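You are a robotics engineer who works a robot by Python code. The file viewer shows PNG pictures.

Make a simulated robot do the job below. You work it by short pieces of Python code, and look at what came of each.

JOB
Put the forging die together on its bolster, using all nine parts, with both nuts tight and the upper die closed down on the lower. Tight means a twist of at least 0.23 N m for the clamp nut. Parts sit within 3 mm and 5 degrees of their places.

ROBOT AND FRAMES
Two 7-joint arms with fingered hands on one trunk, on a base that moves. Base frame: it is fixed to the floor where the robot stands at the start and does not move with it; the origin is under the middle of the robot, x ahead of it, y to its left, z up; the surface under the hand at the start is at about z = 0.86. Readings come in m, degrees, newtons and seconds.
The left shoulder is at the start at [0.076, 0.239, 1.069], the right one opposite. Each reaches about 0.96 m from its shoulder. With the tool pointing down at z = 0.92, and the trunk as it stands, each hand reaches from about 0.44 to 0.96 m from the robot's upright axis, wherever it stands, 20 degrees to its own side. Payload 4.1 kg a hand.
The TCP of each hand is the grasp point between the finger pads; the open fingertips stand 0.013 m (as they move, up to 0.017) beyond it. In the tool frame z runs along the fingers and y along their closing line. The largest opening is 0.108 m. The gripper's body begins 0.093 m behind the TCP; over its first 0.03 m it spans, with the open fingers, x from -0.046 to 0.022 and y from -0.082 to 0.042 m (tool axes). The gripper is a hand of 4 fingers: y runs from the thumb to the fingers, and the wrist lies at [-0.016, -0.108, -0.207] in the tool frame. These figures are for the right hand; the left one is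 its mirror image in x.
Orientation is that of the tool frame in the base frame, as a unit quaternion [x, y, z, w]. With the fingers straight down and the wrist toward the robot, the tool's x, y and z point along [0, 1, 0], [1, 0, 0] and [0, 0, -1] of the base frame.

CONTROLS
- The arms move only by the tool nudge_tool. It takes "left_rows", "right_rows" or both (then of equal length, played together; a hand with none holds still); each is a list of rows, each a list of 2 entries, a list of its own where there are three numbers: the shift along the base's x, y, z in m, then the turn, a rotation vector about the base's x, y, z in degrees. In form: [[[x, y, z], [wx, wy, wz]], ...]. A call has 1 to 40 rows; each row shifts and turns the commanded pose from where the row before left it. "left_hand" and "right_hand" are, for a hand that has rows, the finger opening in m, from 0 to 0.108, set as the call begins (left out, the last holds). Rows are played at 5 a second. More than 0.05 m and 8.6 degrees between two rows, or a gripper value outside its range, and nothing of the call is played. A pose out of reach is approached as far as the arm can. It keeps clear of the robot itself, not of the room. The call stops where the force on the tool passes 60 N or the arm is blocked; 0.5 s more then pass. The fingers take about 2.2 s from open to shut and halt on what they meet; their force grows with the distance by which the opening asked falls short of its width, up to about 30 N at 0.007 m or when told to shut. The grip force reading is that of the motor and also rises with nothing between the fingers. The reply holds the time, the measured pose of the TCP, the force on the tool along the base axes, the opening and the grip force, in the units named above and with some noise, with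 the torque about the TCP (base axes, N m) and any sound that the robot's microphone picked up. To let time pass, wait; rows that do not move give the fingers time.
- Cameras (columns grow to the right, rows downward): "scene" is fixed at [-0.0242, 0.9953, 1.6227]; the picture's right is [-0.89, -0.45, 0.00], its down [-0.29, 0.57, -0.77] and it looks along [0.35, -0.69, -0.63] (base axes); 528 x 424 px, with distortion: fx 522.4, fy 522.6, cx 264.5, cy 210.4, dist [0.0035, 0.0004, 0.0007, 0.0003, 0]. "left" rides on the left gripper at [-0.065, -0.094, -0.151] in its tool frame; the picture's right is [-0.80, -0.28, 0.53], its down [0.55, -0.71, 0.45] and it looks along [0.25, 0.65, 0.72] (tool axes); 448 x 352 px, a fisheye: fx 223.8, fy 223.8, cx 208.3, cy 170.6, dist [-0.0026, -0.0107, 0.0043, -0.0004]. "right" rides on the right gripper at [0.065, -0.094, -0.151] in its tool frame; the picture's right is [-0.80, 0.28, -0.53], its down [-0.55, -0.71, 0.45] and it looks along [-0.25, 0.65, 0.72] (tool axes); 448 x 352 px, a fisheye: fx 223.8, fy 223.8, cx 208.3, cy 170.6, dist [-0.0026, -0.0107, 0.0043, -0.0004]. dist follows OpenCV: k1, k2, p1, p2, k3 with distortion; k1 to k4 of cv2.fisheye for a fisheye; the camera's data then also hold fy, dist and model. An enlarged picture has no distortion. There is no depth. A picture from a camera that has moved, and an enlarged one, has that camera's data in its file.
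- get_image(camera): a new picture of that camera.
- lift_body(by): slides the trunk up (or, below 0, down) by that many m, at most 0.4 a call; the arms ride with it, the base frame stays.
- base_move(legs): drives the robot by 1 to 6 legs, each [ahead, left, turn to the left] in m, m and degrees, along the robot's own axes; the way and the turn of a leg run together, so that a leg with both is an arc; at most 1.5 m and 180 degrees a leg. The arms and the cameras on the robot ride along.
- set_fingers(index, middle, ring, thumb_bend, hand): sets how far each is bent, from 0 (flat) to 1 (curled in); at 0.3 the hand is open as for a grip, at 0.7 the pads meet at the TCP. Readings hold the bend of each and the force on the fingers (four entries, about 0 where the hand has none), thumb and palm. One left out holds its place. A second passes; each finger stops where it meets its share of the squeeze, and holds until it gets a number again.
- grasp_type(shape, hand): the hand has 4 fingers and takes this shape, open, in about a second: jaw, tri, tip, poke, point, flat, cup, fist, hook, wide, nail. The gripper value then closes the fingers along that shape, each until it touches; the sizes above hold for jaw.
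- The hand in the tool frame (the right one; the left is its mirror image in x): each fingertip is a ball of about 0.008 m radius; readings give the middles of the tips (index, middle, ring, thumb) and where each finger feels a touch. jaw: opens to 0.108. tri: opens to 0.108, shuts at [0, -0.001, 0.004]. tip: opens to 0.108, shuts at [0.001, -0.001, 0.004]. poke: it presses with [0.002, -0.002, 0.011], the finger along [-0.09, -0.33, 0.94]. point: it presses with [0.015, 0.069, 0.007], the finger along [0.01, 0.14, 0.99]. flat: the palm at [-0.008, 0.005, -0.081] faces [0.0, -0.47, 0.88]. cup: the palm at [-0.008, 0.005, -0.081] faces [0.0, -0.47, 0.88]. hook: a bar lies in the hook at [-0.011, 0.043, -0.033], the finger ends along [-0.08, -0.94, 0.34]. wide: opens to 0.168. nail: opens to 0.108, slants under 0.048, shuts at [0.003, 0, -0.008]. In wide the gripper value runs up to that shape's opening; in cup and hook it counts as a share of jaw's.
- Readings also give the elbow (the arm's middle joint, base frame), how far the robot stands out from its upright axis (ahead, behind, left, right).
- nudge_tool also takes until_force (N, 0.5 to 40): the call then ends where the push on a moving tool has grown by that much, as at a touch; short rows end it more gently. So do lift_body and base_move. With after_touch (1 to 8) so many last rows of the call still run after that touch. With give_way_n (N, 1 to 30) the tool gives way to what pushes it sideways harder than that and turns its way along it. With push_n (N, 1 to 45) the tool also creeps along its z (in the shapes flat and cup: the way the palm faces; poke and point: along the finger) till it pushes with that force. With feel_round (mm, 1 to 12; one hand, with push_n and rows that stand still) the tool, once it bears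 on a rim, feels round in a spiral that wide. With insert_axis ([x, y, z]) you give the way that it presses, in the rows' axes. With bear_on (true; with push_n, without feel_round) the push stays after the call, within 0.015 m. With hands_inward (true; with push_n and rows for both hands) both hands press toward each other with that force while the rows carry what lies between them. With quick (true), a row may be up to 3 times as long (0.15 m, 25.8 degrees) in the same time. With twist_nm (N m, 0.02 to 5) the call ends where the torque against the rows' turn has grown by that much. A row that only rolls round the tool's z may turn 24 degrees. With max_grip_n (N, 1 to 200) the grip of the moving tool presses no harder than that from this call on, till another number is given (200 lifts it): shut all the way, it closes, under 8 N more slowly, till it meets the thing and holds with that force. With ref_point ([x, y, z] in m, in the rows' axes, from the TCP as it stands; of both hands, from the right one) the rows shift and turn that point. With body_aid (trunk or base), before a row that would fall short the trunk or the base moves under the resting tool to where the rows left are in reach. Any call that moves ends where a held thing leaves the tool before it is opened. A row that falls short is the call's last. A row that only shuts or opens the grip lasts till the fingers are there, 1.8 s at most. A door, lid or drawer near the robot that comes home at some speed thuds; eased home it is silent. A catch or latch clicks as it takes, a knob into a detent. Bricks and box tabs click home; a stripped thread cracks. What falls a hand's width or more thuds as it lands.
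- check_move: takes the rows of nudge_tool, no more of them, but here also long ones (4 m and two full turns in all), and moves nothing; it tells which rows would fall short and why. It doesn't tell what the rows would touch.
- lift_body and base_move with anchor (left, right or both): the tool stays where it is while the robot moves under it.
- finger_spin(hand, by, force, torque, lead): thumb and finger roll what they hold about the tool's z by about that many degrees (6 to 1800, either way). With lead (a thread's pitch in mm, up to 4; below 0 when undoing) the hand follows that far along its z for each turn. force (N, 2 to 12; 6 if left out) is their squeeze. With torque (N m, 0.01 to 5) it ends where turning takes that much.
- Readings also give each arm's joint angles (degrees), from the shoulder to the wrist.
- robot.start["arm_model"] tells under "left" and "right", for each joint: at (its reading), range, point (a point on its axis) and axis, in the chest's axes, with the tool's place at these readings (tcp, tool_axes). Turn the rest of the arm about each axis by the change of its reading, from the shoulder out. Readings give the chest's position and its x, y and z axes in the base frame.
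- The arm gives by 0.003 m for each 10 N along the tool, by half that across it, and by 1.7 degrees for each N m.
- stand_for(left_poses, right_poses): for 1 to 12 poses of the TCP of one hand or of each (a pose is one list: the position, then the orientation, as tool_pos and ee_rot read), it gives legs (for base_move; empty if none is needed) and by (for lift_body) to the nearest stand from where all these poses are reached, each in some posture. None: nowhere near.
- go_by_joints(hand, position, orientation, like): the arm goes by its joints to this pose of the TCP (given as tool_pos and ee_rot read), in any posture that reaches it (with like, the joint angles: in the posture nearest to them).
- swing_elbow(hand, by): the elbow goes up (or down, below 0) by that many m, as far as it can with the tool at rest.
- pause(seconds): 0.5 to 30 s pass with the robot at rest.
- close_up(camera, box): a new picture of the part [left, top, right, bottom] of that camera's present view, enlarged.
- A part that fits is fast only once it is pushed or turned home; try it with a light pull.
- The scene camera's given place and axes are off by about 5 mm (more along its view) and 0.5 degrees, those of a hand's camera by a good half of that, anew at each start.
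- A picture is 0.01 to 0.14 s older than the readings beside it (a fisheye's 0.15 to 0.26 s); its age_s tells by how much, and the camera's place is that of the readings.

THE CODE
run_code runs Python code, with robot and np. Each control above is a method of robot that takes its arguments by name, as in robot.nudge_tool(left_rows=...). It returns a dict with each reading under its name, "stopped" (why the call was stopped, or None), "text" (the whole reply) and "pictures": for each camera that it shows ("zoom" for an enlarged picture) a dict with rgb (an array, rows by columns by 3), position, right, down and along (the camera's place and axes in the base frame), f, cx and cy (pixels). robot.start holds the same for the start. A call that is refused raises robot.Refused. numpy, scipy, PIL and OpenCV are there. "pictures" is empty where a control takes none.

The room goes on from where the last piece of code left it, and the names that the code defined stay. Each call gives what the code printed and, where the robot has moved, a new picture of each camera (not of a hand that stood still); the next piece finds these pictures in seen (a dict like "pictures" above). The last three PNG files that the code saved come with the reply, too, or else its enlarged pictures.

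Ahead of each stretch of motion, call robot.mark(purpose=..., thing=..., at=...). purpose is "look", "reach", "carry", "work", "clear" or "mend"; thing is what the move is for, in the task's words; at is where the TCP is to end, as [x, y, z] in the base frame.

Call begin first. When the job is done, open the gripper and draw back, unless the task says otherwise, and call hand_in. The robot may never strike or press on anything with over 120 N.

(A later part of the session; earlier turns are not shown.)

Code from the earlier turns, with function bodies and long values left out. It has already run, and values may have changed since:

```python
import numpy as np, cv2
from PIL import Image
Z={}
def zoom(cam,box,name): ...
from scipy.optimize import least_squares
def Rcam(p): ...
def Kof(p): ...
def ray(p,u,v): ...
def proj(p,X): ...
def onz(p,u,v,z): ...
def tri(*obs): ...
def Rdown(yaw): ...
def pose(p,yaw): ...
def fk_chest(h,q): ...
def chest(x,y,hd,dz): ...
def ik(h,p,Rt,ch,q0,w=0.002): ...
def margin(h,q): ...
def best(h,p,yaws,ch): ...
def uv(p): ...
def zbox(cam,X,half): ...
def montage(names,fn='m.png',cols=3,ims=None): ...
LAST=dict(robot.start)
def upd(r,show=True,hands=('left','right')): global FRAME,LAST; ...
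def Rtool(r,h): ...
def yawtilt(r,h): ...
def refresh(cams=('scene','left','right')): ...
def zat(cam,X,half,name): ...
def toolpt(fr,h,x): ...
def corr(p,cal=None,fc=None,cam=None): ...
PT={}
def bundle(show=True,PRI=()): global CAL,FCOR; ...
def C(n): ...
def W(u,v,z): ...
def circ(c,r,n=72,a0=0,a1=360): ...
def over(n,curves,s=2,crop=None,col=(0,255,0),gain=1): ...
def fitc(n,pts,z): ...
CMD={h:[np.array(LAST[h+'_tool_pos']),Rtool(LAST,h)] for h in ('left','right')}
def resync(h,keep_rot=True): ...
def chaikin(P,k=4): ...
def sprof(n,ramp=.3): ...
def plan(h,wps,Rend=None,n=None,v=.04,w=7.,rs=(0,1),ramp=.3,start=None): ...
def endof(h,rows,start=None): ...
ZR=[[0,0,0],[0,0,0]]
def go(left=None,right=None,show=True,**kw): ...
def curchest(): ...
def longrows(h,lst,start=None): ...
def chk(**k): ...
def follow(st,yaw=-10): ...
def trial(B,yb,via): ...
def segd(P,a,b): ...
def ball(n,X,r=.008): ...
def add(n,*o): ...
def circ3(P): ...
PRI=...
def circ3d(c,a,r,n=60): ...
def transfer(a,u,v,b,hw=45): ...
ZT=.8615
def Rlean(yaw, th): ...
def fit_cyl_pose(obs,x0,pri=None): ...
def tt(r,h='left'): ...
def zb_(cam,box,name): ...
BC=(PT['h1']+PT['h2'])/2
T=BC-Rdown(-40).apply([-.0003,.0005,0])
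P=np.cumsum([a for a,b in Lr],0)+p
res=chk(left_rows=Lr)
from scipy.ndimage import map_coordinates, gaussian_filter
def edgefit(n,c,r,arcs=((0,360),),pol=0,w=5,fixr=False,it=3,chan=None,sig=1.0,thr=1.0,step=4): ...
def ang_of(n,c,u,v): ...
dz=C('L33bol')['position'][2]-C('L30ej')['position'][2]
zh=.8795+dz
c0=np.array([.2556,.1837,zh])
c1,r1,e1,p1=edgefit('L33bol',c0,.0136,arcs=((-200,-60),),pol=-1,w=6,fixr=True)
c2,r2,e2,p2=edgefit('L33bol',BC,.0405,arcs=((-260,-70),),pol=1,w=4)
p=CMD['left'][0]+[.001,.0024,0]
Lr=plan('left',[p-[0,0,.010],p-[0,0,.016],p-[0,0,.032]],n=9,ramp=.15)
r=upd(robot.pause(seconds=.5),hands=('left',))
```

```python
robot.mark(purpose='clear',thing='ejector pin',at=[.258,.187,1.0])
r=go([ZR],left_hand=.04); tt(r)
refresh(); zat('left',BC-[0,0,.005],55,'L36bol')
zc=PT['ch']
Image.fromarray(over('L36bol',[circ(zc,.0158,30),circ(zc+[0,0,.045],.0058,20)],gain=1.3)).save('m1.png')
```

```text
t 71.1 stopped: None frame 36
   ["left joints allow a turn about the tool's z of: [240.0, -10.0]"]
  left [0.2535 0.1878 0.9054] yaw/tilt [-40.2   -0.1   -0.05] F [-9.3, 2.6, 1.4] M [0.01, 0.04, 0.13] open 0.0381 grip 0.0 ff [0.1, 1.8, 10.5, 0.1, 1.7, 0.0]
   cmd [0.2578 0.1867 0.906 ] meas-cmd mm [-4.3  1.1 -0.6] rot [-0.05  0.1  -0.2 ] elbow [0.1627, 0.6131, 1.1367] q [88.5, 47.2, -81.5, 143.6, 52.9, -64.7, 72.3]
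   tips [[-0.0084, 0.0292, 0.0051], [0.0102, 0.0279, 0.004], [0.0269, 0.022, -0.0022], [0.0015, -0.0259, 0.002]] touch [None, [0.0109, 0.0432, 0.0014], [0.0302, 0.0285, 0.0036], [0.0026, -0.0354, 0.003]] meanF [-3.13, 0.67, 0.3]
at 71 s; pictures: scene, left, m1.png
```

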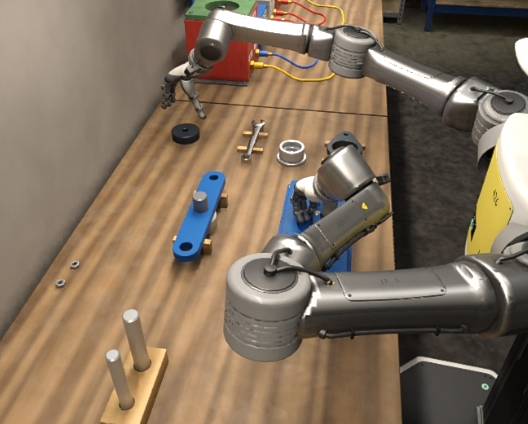

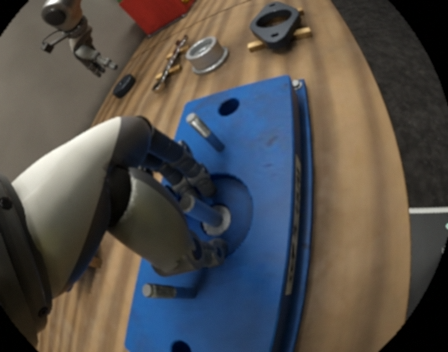

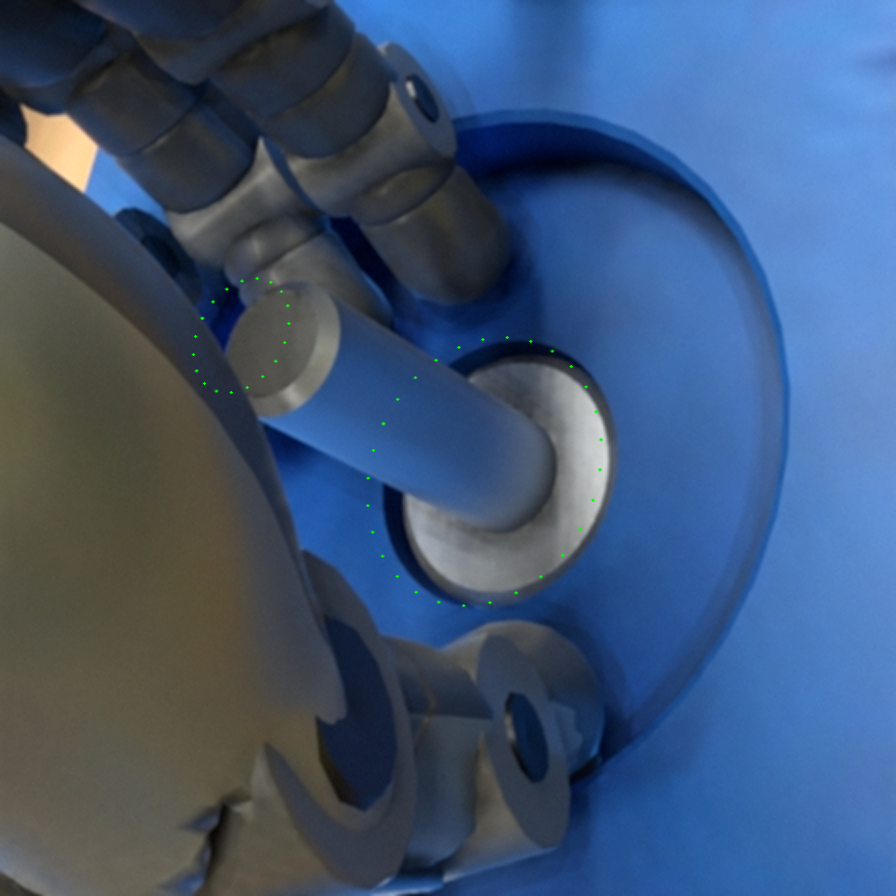

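```python
print('back edge',[uv(onz(C('R1nuts'),u,v,ZT))[0].round(4) for u,v in((70,4),(446,240))],[uv(onz(C('L2nuts'),u,v,ZT))[0].round(4) for u,v in((0,315),(290,2))])
p=CMD['left'][0]; HN=W(.715,.275,.95)
Lr=plan('left',[[p[0]-.003,p[1],.96],[p[0],p[1],1.02],[.48,.39,1.04],HN],10,v=.044,rs=(.2,1))
P=np.cumsum([a for a,b in Lr],0)+p; print(np.array([uv(x) for x in P])[:9])
res=chk(left_rows=Lr); print(len(Lr),res)
if res==['every row is in reach']:
    robot.mark(purpose='clear',thing='ejector pin',at=[float(x) for x in HN])
    r=go(Lr)
    r=upd(robot.grasp_type(shape='tri',hand='right')); tt(r,'right')
    refresh(); zat('scene',BC+[0,0,.01],44,'S38bol'); zat('right',PT['pad'],44,'R38pad'); zat('left',PT['nut1'],22,'L38n1'); zat('left',PT['nut2'],22,'L38n2'); zat('scene',PT['nut1']+[0,0,.04],50,'S38n'); zat('scene',PT['pad']+[0,0,.04],44,'S38pad')
    montage(['S38bol','R38pad','L38n1','L38n2','S38n','S38pad'],'m1.png',3)
```

```text
back edge [np.float64(0.8308), np.float64(0.8281)] [np.float64(0.8268), np.float64(0.8247)]
[[0.3018 0.1001 0.9125]
 [0.3009 0.1004 0.9313]
 [0.3    0.1007 0.9607]
 [0.3033 0.1014 0.9973]
 [0.3369 0.1164 1.0153]
 [0.3747 0.1337 1.0231]
 [0.4128 0.1513 1.0278]
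 [0.4511 0.169  1.0308]
 [0.4896 0.1865 1.0318]]
17 ['every row is in reach']
t 75.2 stopped: None frame 37
   ["left joints allow a turn about the tool's z of: [60.0, -80.0]"]
  left [0.5977 0.4794 0.9479] yaw/tilt [10.14 -0.18  0.15] F [-0.8, -0.7, -0.1] M [0.03, 0.01, 0.0] open 0.0394 grip 0.0 ff [0.0, 0.0, 0.0, 0.0, 0.0, 0.0]
   cmd [0.5984 0.4783 0.95  ] meas-cmd mm [-0.7  1.1 -2.1] rot [0.15 0.18 0.14] elbow [0.1616, 0.6037, 1.1515] q [91.5, 46.5, -83.4, 78.4, 70.7, -60.7, 56.0]
t 76.1 stopped: None frame 38
  left [0.5978 0.4797 0.9479] yaw/tilt [10.14 -0.18  0.15] F [0.2, 0.3, 0.6] M [0.0, -0.02, 0.0] open 0.0394 grip 0.1 ff [0.0, 0.0, 0.1, 0.0, 0.1, 0.0]
  right [ 0.7386 -0.0446  0.9448] yaw/tilt [-8.35 -0.17 -0.15] F [-0.1, -0.3, 0.2] M [-0.01, -0.03, 0.03] open 0.1054 grip 0.1 ff [0.0, 0.0, 0.0, 0.0, 0.0, 0.1]
   tips [[0.0102, 0.061, 0.0048], [-0.0094, 0.0612, 0.0038], [-0.0264, -0.0082, -0.057], [-0.007, -0.0603, 0.0018]] touch None meanF None
at 76 s; pictures: scene, left, m1.png
```

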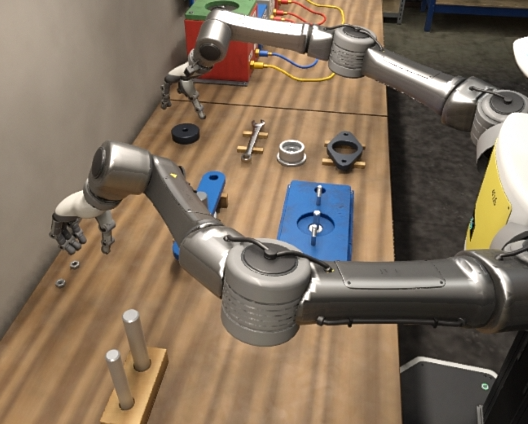

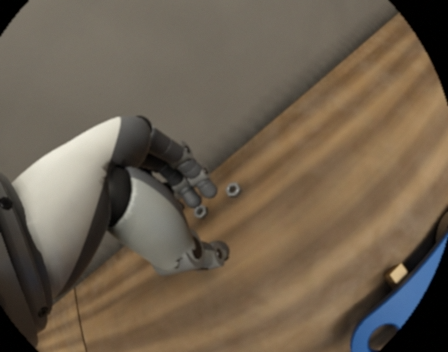

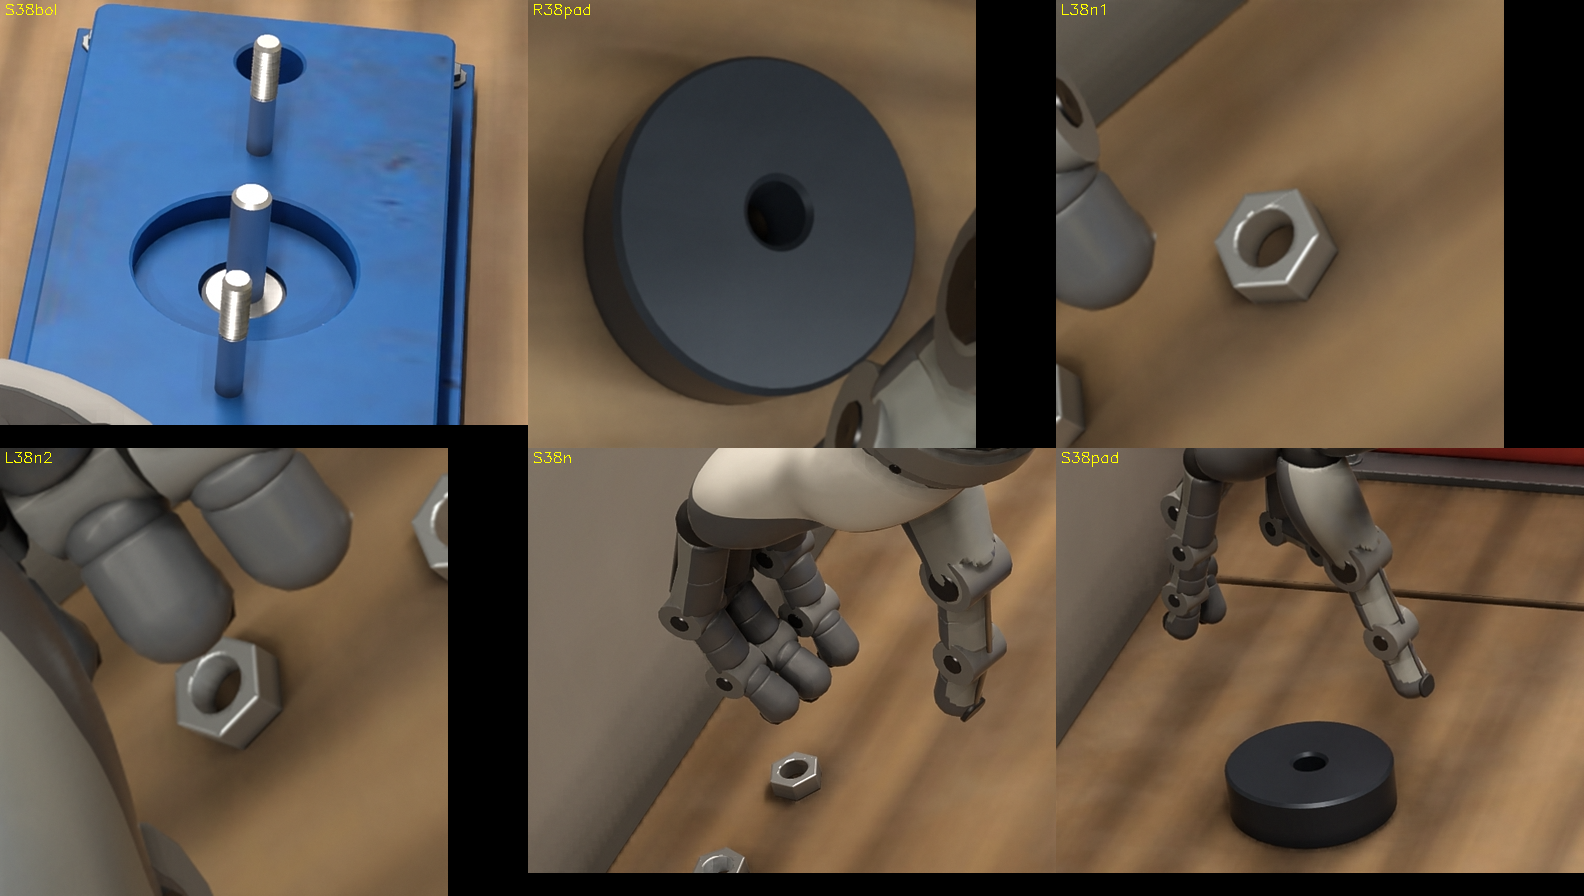

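```python
add('pad',('R38pad',251,212),('S38pad',253,314)); add('nut1',('L38n1',210,237),('S38n',266,320)); add('nut2',('L38n2',213,237))
bundle(False,PRI); pad=PT['pad']; print(pad,PT['nut1'],PT['nut2'])
c,r_,e,p1=edgefit('R38pad',pad,.0375,arcs=((-60,120),),pol=0,w=8); print('pad top',c,r_,e)
ch_,rh_,e,p2=edgefit('R38pad',pad,.009,pol=0,w=6); print('hole',ch_,rh_,e)
cur=[p1,p2,circ(c,r_,40),circ([c[0],c[1],ZT+.0012],r_+.0012,60)]
st=onz(C('S38bol'),251.5,193.5,PT['ch'][2]+.043); print('stem top',st,BC)
montage(['a','b'],'m1.png',2,[over('R38pad',cur,gain=1.4),over('S38pad',[circ(c,r_,40),circ([c[0],c[1],ZT+.0012],r_+.0012,60)],crop=(40,0,488,424),gain=1.4)])
CH=chest(-.1825,.1312,13.05,-.004)
print(best('right',[BC[0],BC[1],.915],(-8,0,17,35),CH))
```

```text
[ 0.7399 -0.0442  0.8845] [0.6619 0.4825 0.87  ] [0.6512 0.5342 0.87  ]
pad top [ 0.7408 -0.0439  0.8845] 0.03762013177469269 0.0001369070249234161
hole [ 0.7401 -0.0442  0.8845] 0.00906646917655114 4.9381400839114756e-05
stem top [0.2575 0.1838 0.9358] [0.2574 0.1854 0.9047]
[(-8, 0, 126, 12), (0, 0, 128, 15), (17, 0, 132, 22), (35, 0, 133, 35)]
at 76 s; pictures: m1.png
```

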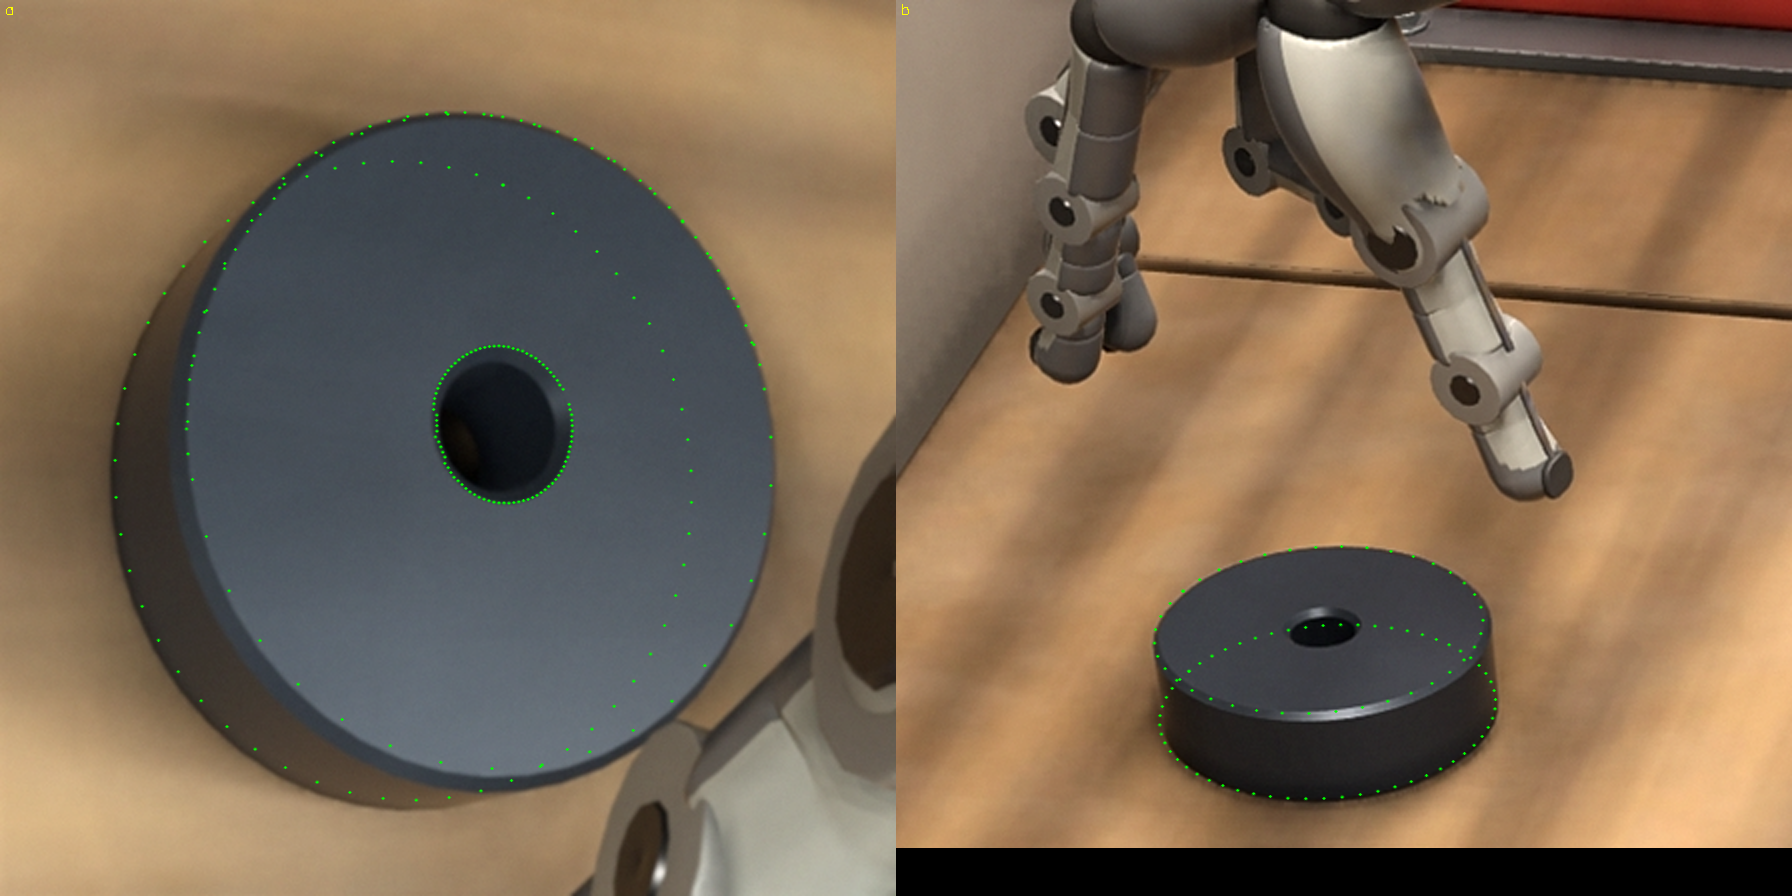

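```python
CMD['right']=[np.array([.7393,-.0440,.9453]),Rdown(-8.3)]
G=np.array([.7400,-.0442,.8815])-Rdown(-8.3).apply([-.002,0,0])
Rr=plan('right',[G],v=.02); res=chk(right_rows=Rr); print(res)
if res==['every row is in reach']:
    robot.mark(purpose='reach',thing='pad (black backing disc)',at=[float(x) for x in G])
    r=go(None,Rr,right_hand=.096); tt(r,'right')
    r=go(None,[ZR],right_hand=0,max_grip_n=200); tt(r,'right')
    r=upd(robot.pause(seconds=.5),hands=('right',)); tt(r,'right')
    refresh(); box=zbox('right',pad,70); zb_('right',box,'R41pad'); zat('scene',pad,44,'S41pad')
    montage(['a','b'],'m1.png',2,[over('R41pad',[circ(pad,.009,30)],gain=1.4),over('S41pad',[circ(pad,.009,30)],crop=(40,0,488,424),gain=1.4)])
```

```text
['every row is in reach']
t 77.4 stopped: None frame 39
   ["right joints allow a turn about the tool's z of: [40.0, -10.0]"]
  right [ 0.7415 -0.0423  0.8814] yaw/tilt [-8.35 -0.17 -0.15] F [0.4, -0.6, 0.0] M [0.01, 0.01, -0.03] open 0.0942 grip 0.0 ff [0.0, 0.0, 0.0, 0.1, 0.0, 0.0]
   cmd [ 0.7403 -0.0422  0.8815] meas-cmd mm [ 1.2 -0.1 -0.1] rot [-0.15  0.17 -0.05] elbow [0.3281, -0.1868, 1.1025] q [81.0, 50.6, -70.1, 42.2, -108.9, 60.1, -146.0]
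   tips [[0.0099, 0.0555, 0.0043], [-0.0097, 0.0549, 0.0042], [-0.0279, -0.0072, -0.0598], [-0.0072, -0.0549, 0.0025]] touch None meanF None
t 79.3 stopped: None frame 40
   ["right joints allow a turn about the tool's z of: [40.0, -10.0]"]
  right [ 0.7423 -0.043   0.8837] yaw/tilt [-8.44 -0.25 -0.06] F [-1.8, 0.7, 0.0] M [0.03, 0.06, -0.08] open 0.0633 grip 30.0 ff [14.5, 13.6, 0.2, 0.0, 30.2, 0.0]
   cmd [ 0.7403 -0.0422  0.8815] meas-cmd mm [ 2.  -0.8  2.2] rot [-0.06  0.25 -0.14] elbow [0.3281, -0.1868, 1.1025] q [81.0, 50.6, -70.0, 41.9, -108.8, 60.2, -146.1]
   tips [[0.0103, 0.0395, 0.0036], [-0.0098, 0.0415, 0.0042], [-0.0266, -0.0067, -0.066], [-0.0052, -0.0446, 0.0027]] touch [[0.0086, 0.0348, 0.0042], [-0.0091, 0.0371, 0.004], None, [-0.006, -0.0389, 0.0028]] meanF [-0.96, -0.05, 0.05]
t 79.8 stopped: None frame 41
  right [ 0.7423 -0.0431  0.8838] yaw/tilt [-8.44 -0.25 -0.06] F [-1.3, 0.4, 1.0] M [0.03, 0.05, -0.07] open 0.0628 grip 30.0 ff [14.2, 13.8, 0.0, 0.1, 29.9, 0.1]
   tips [[0.0113, 0.0386, 0.0046], [-0.0098, 0.0415, 0.0042], [-0.0275, -0.0061, -0.0702], [-0.0052, -0.0446, 0.0027]] touch [[0.009, 0.036, 0.0042], [-0.0095, 0.0368, 0.0035], None, [-0.0066, -0.0384, 0.0024]] meanF [-2.15, -0.09, 0.2]
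at 80 s; pictures: scene, right, m1.png
```

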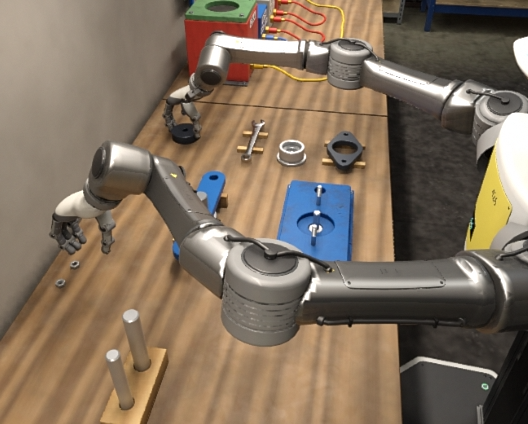

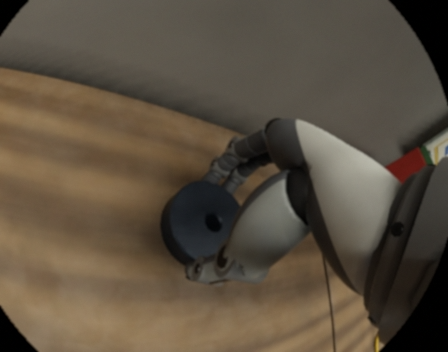

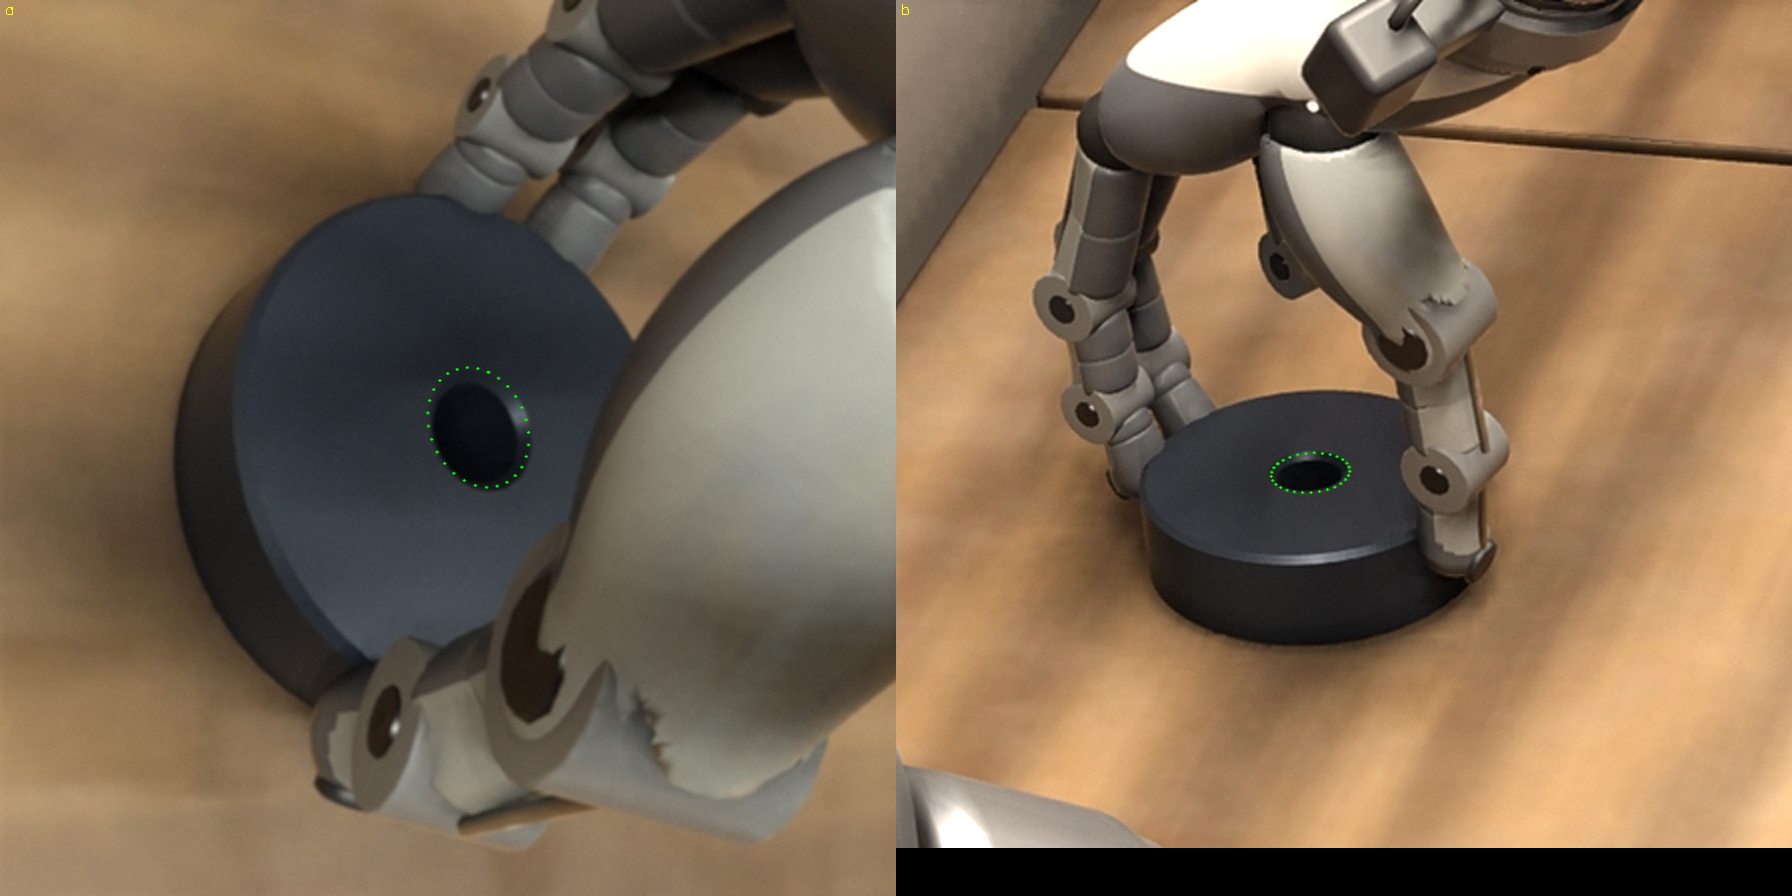

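```python
robot.mark(purpose='carry',thing='pad (black backing disc)',at=[float(BC[0]),float(BC[1]),.917])
r=go(None,plan('right',[CMD['right'][0]+[0,0,.013]],n=4)+[ZR,ZR]); tt(r,'right'); zb_('right',box,'t1')
r=upd(robot.pause(seconds=1),hands=('right',)); tt(r,'right'); zb_('right',box,'t2'); refresh(); zat('scene',pad,44,'S43pad')
montage(['R41pad','t1','t2','S43pad'],'m1.png',2)
```

```text
t 82.2 stopped: None frame 42
   ["right joints allow a turn about the tool's z of: [50.0, -10.0]"]
  right [ 0.739  -0.0414  0.896 ] yaw/tilt [-8.35 -0.16  0.01] F [0.7, 0.5, -8.5] M [0.05, 0.0, 0.01] open 0.0616 grip 30.3 ff [15.2, 14.3, 0.0, 0.1, 29.0, 0.0]
   cmd [ 0.7403 -0.0422  0.8945] meas-cmd mm [-1.3  0.8  1.5] rot [ 0.01  0.16 -0.05] elbow [0.3247, -0.1887, 1.1123] q [82.0, 51.5, -70.1, 43.5, -108.7, 61.4, -145.6]
   tips [[0.0113, 0.0386, 0.0046], [-0.0091, 0.0419, 0.0038], [-0.0274, -0.004, -0.0712], [-0.0052, -0.0446, 0.0027]] touch [[0.0094, 0.035, 0.0039], [-0.0098, 0.0365, 0.0032], None, [-0.0047, -0.0385, 0.0029]] meanF [0.18, -0.05, -8.37]
t 83.2 stopped: None frame 43
  right [ 0.7391 -0.0413  0.8958] yaw/tilt [-8.35 -0.16  0.01] F [0.7, 0.4, -8.3] M [0.06, -0.05, -0.01] open 0.0616 grip 30.0 ff [15.2, 14.3, 0.0, 0.0, 28.9, 0.0]
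   tips [[0.0113, 0.0386, 0.0046], [-0.0091, 0.0419, 0.0038], [-0.0274, -0.004, -0.0712], [-0.0052, -0.0446, 0.0027]] touch [[0.0097, 0.0345, 0.0047], [-0.0091, 0.0363, 0.0041], None, [-0.005, -0.0391, 0.0038]] meanF [-0.03, -0.02, -8.42]
at 83 s; pictures: scene, right, m1.png
```

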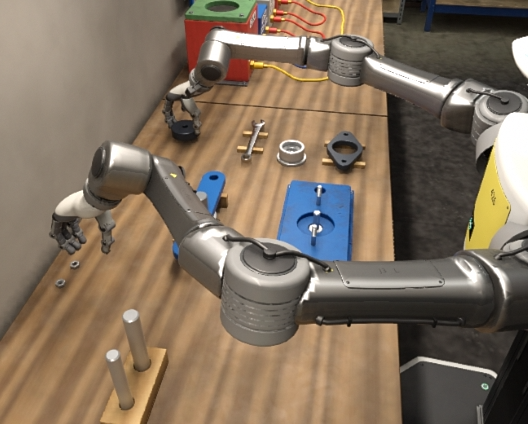

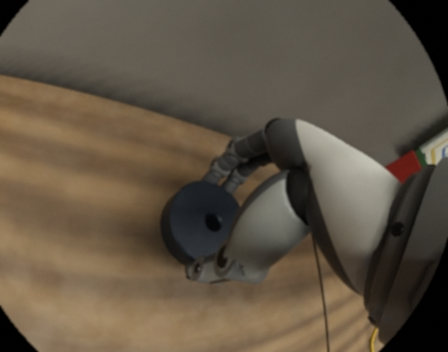

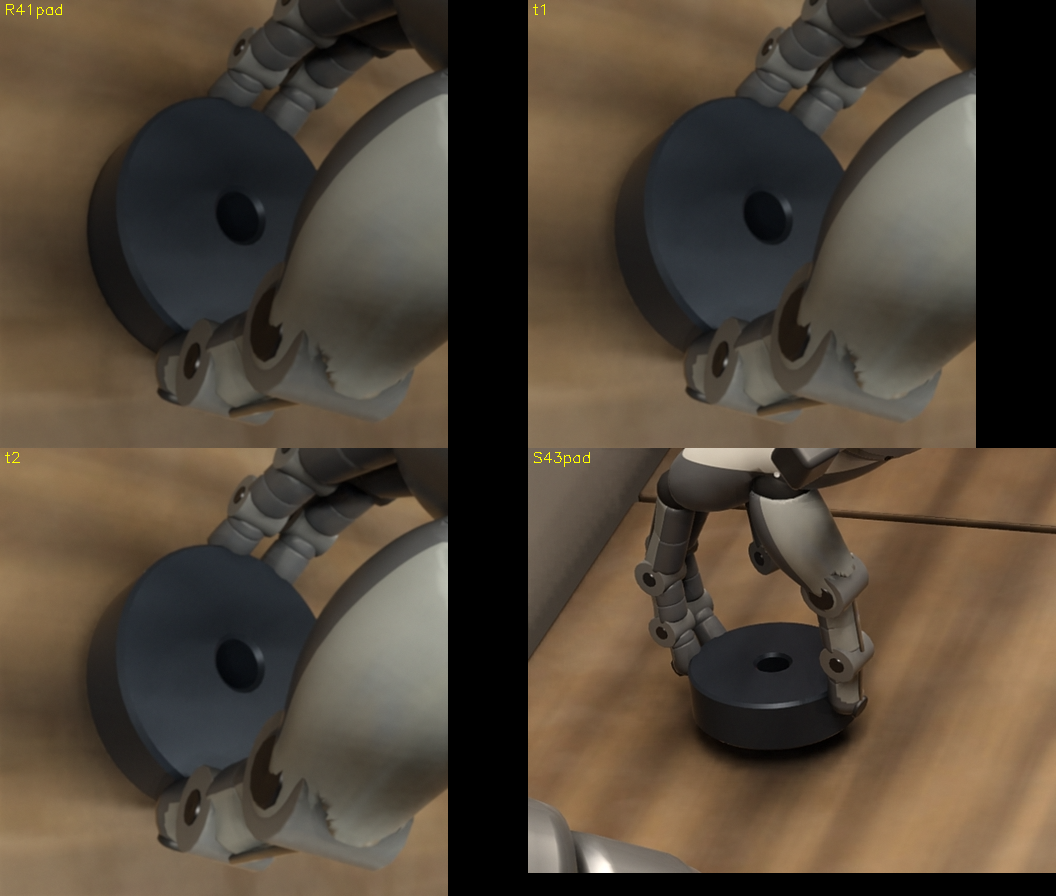

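```python
CMD['right'][0]=np.array([.7398,-.0420,.8952])
padT=np.array([-.0028,-.0015,0]); T=BC-Rdown(17.6).apply(padT); p=CMD['right'][0]
Rr=plan('right',[[p[0]-.005,p[1],.985],[.42,.12,1.005],[T[0],T[1],1.01],[T[0],T[1],.967]],17.6,v=.04,rs=(.1,.9))
P=np.cumsum([a for a,b in Rr],0)+p; print(np.array([uv(x) for x in P]))
res=chk(right_rows=Rr+[[[0,0,-.055],[0,0,0]]]); print(len(Rr),res)
if res==['every row is in reach']:
    r=go(None,Rr+[ZR,ZR,ZR]); tt(r,'right')
    refresh(); zat('right',BC+[0,0,.035],75,'R44bol'); zat('scene',BC+[0,0,.035],44,'S44bol')
    for n in ('st1','st2','h1','h2'): zat('right',PT[n],26,'R44'+n)
    montage(['R','S'],'m1.png',2,[over('R44bol',[circ(BC,.0405)],gain=1.3),over('S44bol',[circ(BC,.0405)],crop=(40,0,488,424))])
    ns=('st1','st2','h1','h2'); montage(ns,'m2.png',4,[over('R44'+n,[PT[n]],s=1) for n in ns])
```

```text
[[ 0.6922 -0.2636  0.9004]
 [ 0.6914 -0.2634  0.9155]
 [ 0.6888 -0.2617  0.9393]
 [ 0.6757 -0.2495  0.9642]
 [ 0.6517 -0.2261  0.9784]
 [ 0.6243 -0.1991  0.9864]
 [ 0.5964 -0.1714  0.9913]
 [ 0.5684 -0.1436  0.9945]
 [ 0.5403 -0.1158  0.9967]
 [ 0.5121 -0.088   0.9989]
 [ 0.4837 -0.0605  1.0009]
 [ 0.4551 -0.0331  1.0029]
 [ 0.4263 -0.0061  1.0047]
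 [ 0.397   0.0206  1.0063]
 [ 0.3675  0.0465  1.0076]
 [ 0.3397  0.0702  1.0072]
 [ 0.3161  0.0904  1.0028]
 [ 0.3034  0.1012  0.9873]
 [ 0.3029  0.1017  0.9722]
 [ 0.3029  0.1017  0.967 ]]
20 ['every row is in reach']
t 89.1 stopped: None frame 44
   ["right joints allow a turn about the tool's z of: [310.0, -60.0]"]
  right [0.2577 0.1879 0.9671] yaw/tilt [17.57  0.18 -0.14] F [0.1, 0.4, -8.7] M [0.02, 0.03, -0.01] open 0.0602 grip 29.6 ff [15.1, 14.6, 0.1, 0.0, 28.0, 0.1]
   cmd [0.258  0.1885 0.967 ] meas-cmd mm [-0.3 -0.6  0.1] rot [-0.14 -0.18 -0.03] elbow [0.3168, -0.1474, 1.2119] q [99.5, 49.1, -67.0, 130.6, -106.0, 94.2, -82.5]
   tips [[0.0113, 0.0386, 0.0046], [-0.0088, 0.0419, 0.0053], [-0.0274, -0.004, -0.0712], [-0.0051, -0.0429, 0.003]] touch [[0.0094, 0.0344, 0.0051], [-0.0081, 0.0373, 0.0051], None, [-0.0039, -0.038, 0.0035]] meanF [-0.29, 0.08, -8.47]
at 89 s; pictures: scene, right, m1.png, m2.png
```

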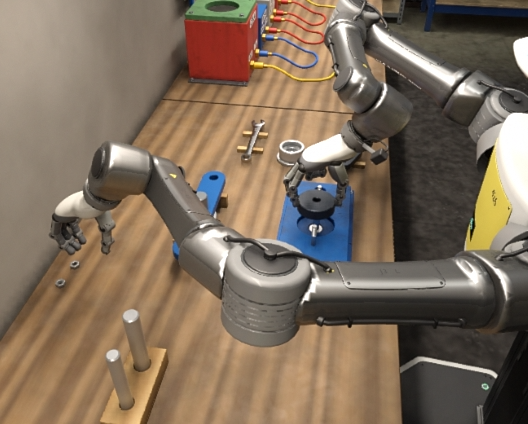

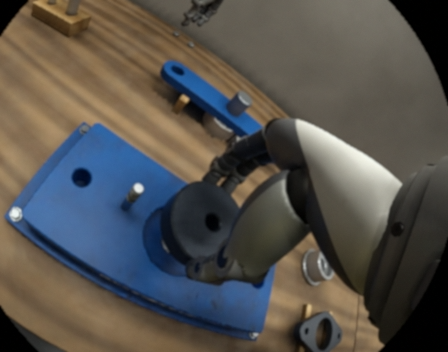

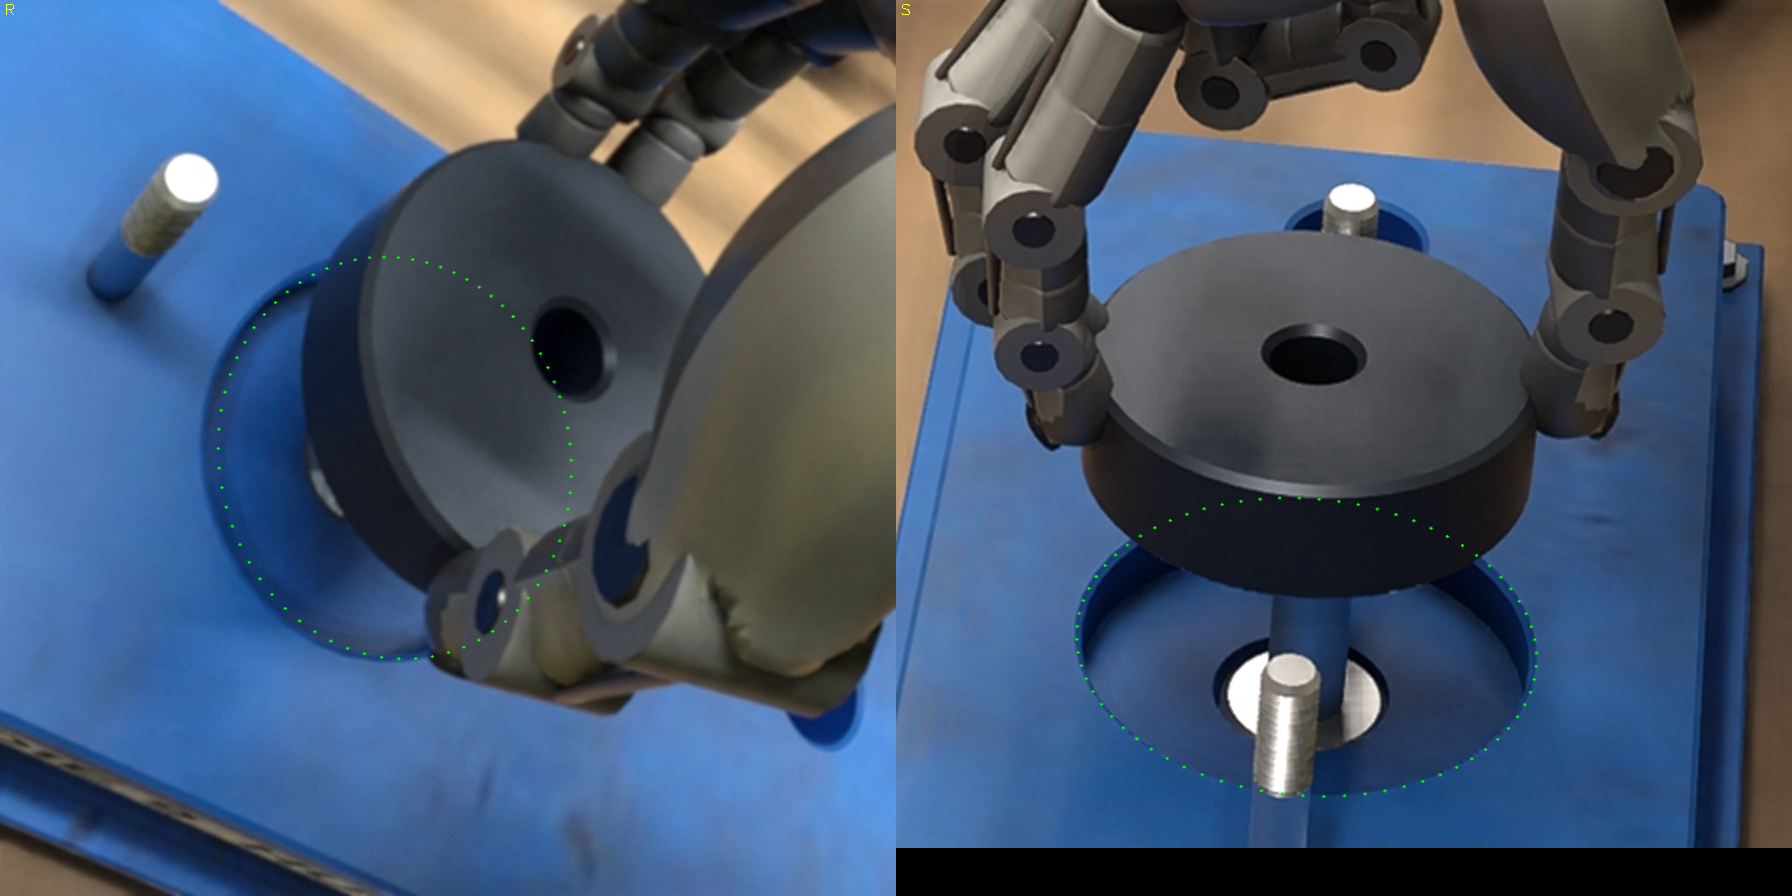

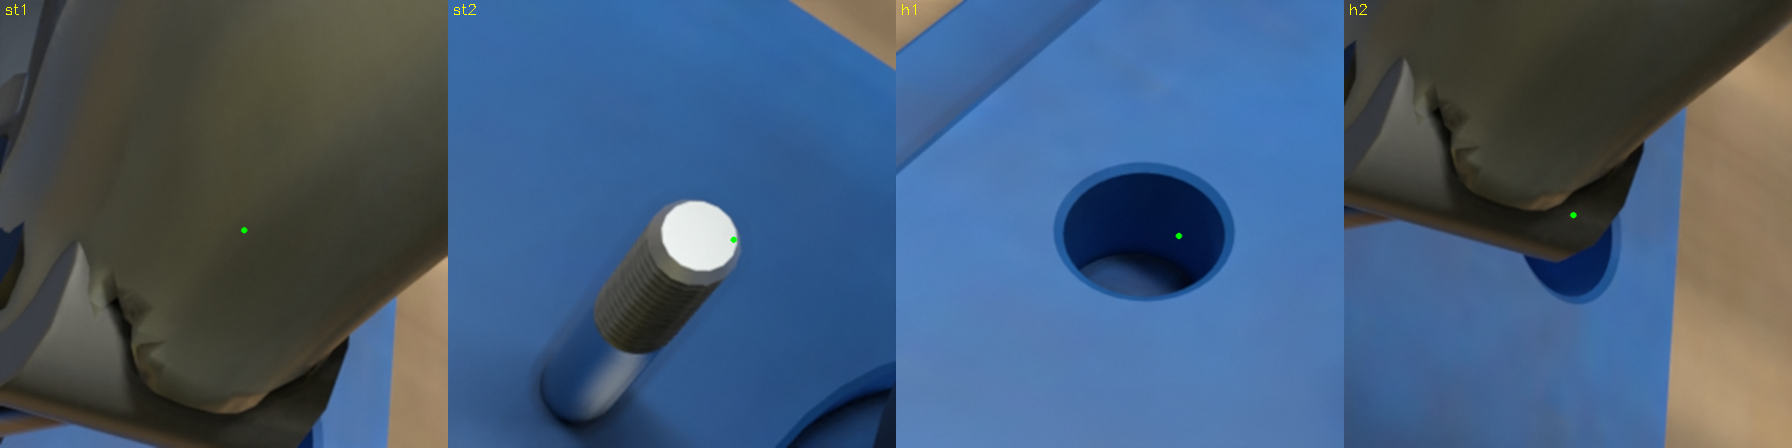

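```python
for n in ('bolt','shank','upL'): zat('right',PT[n],24,'R44'+n)
zat('right',[.43,-.065,.89],30,'R44die'); zat('right',(PT['rh1']+PT['rh2'])/2,36,'R44ring'); zat('right',BC+[0,0,.065],30,'R44pad')
ns=('bolt','shank','upL'); montage(ns+('die','ring','pad'),'m1.png',3,[over('R44'+n,[PT[n]],s=1) for n in ns]+[Z['R44die']['rgb'],Z['R44ring']['rgb'],over('R44pad',[],s=1,gain=1.5)])
```

```text
at 89 s; pictures: m1.png
```

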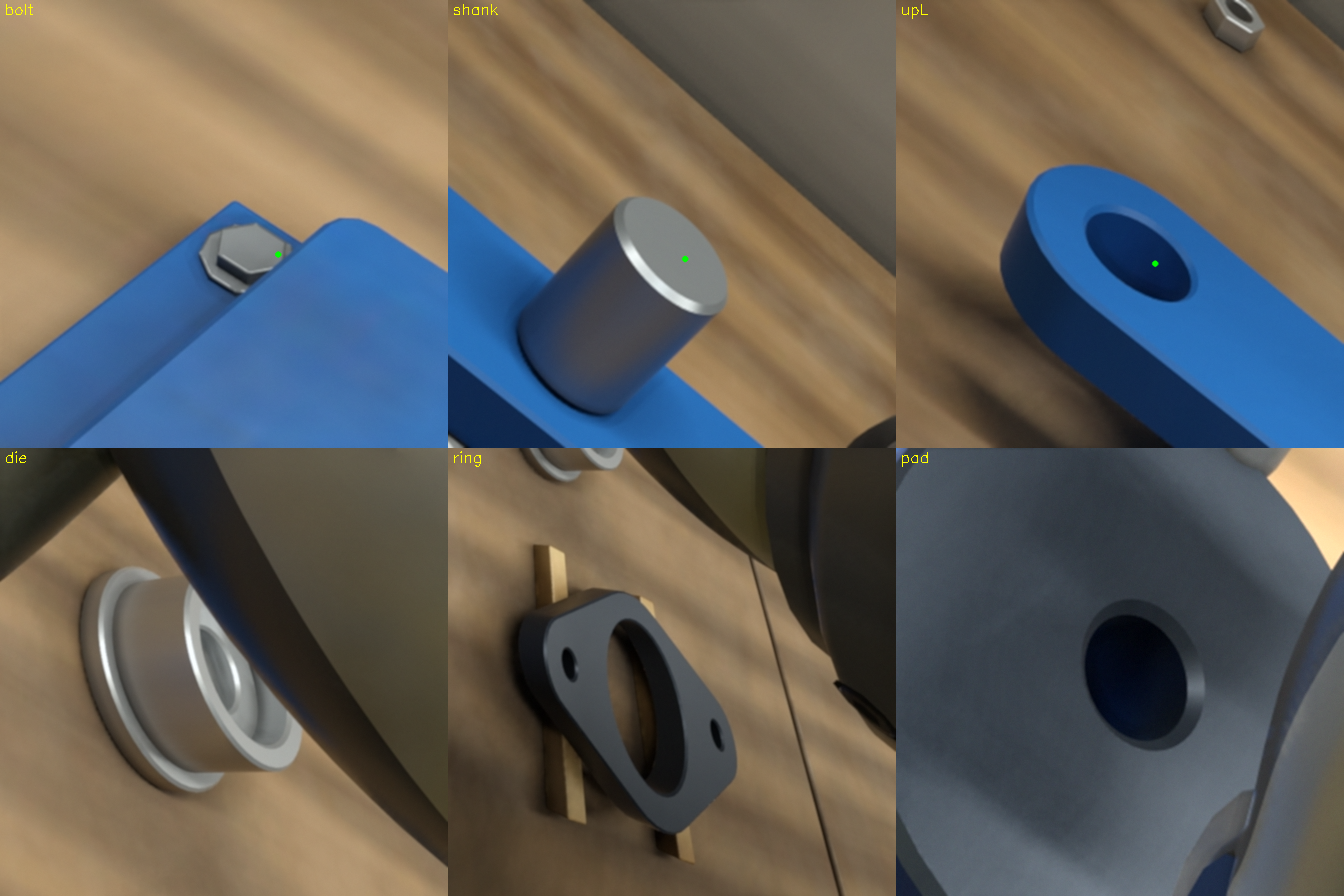

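```python
add('st2',('R44st2',252,236)); add('h1',('R44h1',248,231)); add('bolt',('R44bolt',251,246,2)); add('shank',('R44shank',226,250)); add('upL',('R44upL',245,252)); add('nut1',('R44upL',344,10,3))
add('rh2',('R44ring',122,217)); add('rh1',('R44ring',270,287))
add('padH',('R44pad',248,226),('S44bol',40+(1314-896)/2,354/2))
bundle(PRI=PRI); BC=(PT['h1']+PT['h2'])/2
print('pad-BC mm',(PT['padH']-BC)*1000, 'in tool',Rtool(LAST,'right').inv().apply(PT['padH']-np.array(LAST['right_tool_pos'])))
for z in (.935,.9365,.938): print(z,(onz(C('S38bol'),251.5,193.5,z)-BC)*1000)
c,r_,e=fitc('S38bol',[(202,293),(210,308),(262,315),(280,305),(284,292),(275,277),(215,277)],PT['ch'][2]-.002); print('head',(c-BC)*1000,r_)
ph=PT['padH']
montage(['R','S'],'m1.png',2,[over('R44bol',[circ(BC,.0405),circ(ph,.0377),circ(ph-[0,0,.0223],.039)],gain=1.3),over('S44bol',[circ(ph,.0377),circ(ph-[0,0,.0223],.039)],crop=(40,0,488,424))])
```

```text
cost 58.13421158013621
scene [ 2.8 -7.3  6.3] [-0.19 -0.19 -0.04] sd [1.3 1.5 1.4] [0.07 0.06 0.08]
left [ 0.2 -3.2  3.4] [ 0.25 -0.16 -0.1 ] sd [0.6 0.6 0.9] [0.09 0.08 0.08]
right [-4.1 -1.7  0.9] [-0.13 -0.06  0.12] sd [0.9 0.8 1.1] [0.1  0.11 0.1 ]
('left', 0) [ 0.   0.4 -0.1] [-0.11 -0.   -0.05]
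('left', 1) [-0.2  0.4  0.5] [0.17 0.01 0.05]
('left', 2) [-0.1 -0.9 -0.9] [ 0.04 -0.08  0.01]
('left', 4) [-0.  -0.4 -0.2] [-0.02  0.04 -0.05]
('left', 6) [ 0.3 -0.3  0.1] [0.03 0.05 0.04]
('left', 8) [0.4 1.1 1.3] [-0.11  0.06 -0.07]
('left', 16) [ 0.5  0.3 -0.2] [-0.11  0.02 -0.04]
('left', 27) [-0.5  0.  -0. ] [-0.03 -0.08  0.03]
('left', 38) [ 0.2 -0.4 -0.3] [0.13 0.02 0.06]
('right', 0) [-0.  -0.2 -0. ] [ 0.06 -0.01 -0.02]
('right', 1) [-1.8  1.6  1.5] [ 0.01  0.01 -0.09]
('right', 2) [ 0.1  0.2 -0.4] [-0.12 -0.05  0.01]
('right', 4) [ 0.2  0.3 -0. ] [-0.05  0.03 -0.03]
('right', 38) [-0.1 -0.3  0.1] [ 0.06 -0.    0.02]
('right', 44) [ 1.5 -1.  -0.8] [0.04 0.07 0.06]
ejtop [0.6533 0.4183 0.9244] uv [0.7492 0.2012] sd [0.7 0.6 0.9]
nut1 [0.6621 0.4822 0.8693] uv [0.7769 0.2594] sd [0.8 0.6 1. ]
nut2 [0.6514 0.534  0.8693] uv [0.7824 0.312 ] sd [0.8 0.7 1. ]
pad [ 0.7401 -0.0455  0.8839] uv [ 0.6917 -0.2672] sd [1.  1.1 1.1]
upL [0.4581 0.3748 0.913 ] uv [0.55   0.2187] sd [0.7 0.6 0.9]
upR [0.5304 0.1471 0.9131] uv [ 0.55   -0.0202] sd [0.7 0.8 0.9]
shank [0.4939 0.2611 0.9501] uv [0.5497 0.0995] sd [0.7 0.7 0.9]
pilB [0.3782 0.6267 1.0188] uv [0.55  0.483] sd [0.8 0.6 1. ]
pilS [0.3572 0.6931 1.0187] uv [0.55   0.5527] sd [0.8 0.6 1.1]
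wr [ 0.5274 -0.0074  0.8816] uv [ 0.5005 -0.1665] sd [0.7 1.  1. ]
bolt [0.2734 0.362  0.8782] uv [0.3701 0.2624] sd [0.7 0.7 1.1]
h1 [0.2208 0.299  0.9051] uv [0.3008 0.2183] sd [0.6 0.7 1. ]
ejtop2 [0.6509 0.4171 0.9244] uv [0.7466 0.2008] sd [0.7 0.6 0.9]
h2 [0.2929 0.0714 0.905 ] uv [ 0.3007 -0.0205] sd [0.7 0.9 1.1]
st1 [0.277  0.1227 0.9545] uv [0.3012 0.0331] sd [0.6 0.9 1. ]
st2 [0.2373 0.2478 0.9545] uv [0.3011 0.1645] sd [0.6 0.7 1. ]
ch [0.2568 0.1852 0.8928] uv [0.3008 0.0989] sd [0.6 0.8 1.2]
rh1 [ 0.333  -0.2159  0.8891] uv [ 0.2521 -0.3065] sd [1.2 3.4 2.1]
rh2 [ 0.2925 -0.0899  0.8891] uv [ 0.2516 -0.1741] sd [1.  2.6 2.1]
padH [0.2596 0.185  0.9682] uv [0.3034 0.0978] sd [0.8 0.8 1.2]
[('known', 'S1pad', array([-2.8, -8.1])), ('known', 'S4ej', array([-0.6,  4. ])), ('known', 'S4ej', array([-0.6,  3.4])), ('known', 'S4ej', array([-0.2,  3.6]))]
pad-BC mm [ 2.8091 -0.2097 63.1314] in tool [-0.0034  0.001  -0.0011]
0.935 [ 0.6241 -2.6522 29.9479]
0.9365 [ 0.0151 -0.9049 31.4479]
0.938 [-0.5938  0.8424 32.9479]
head [ -0.0308  -0.9963 -14.2376] 0.014153497355028802
at 89 s; pictures: m1.png
```

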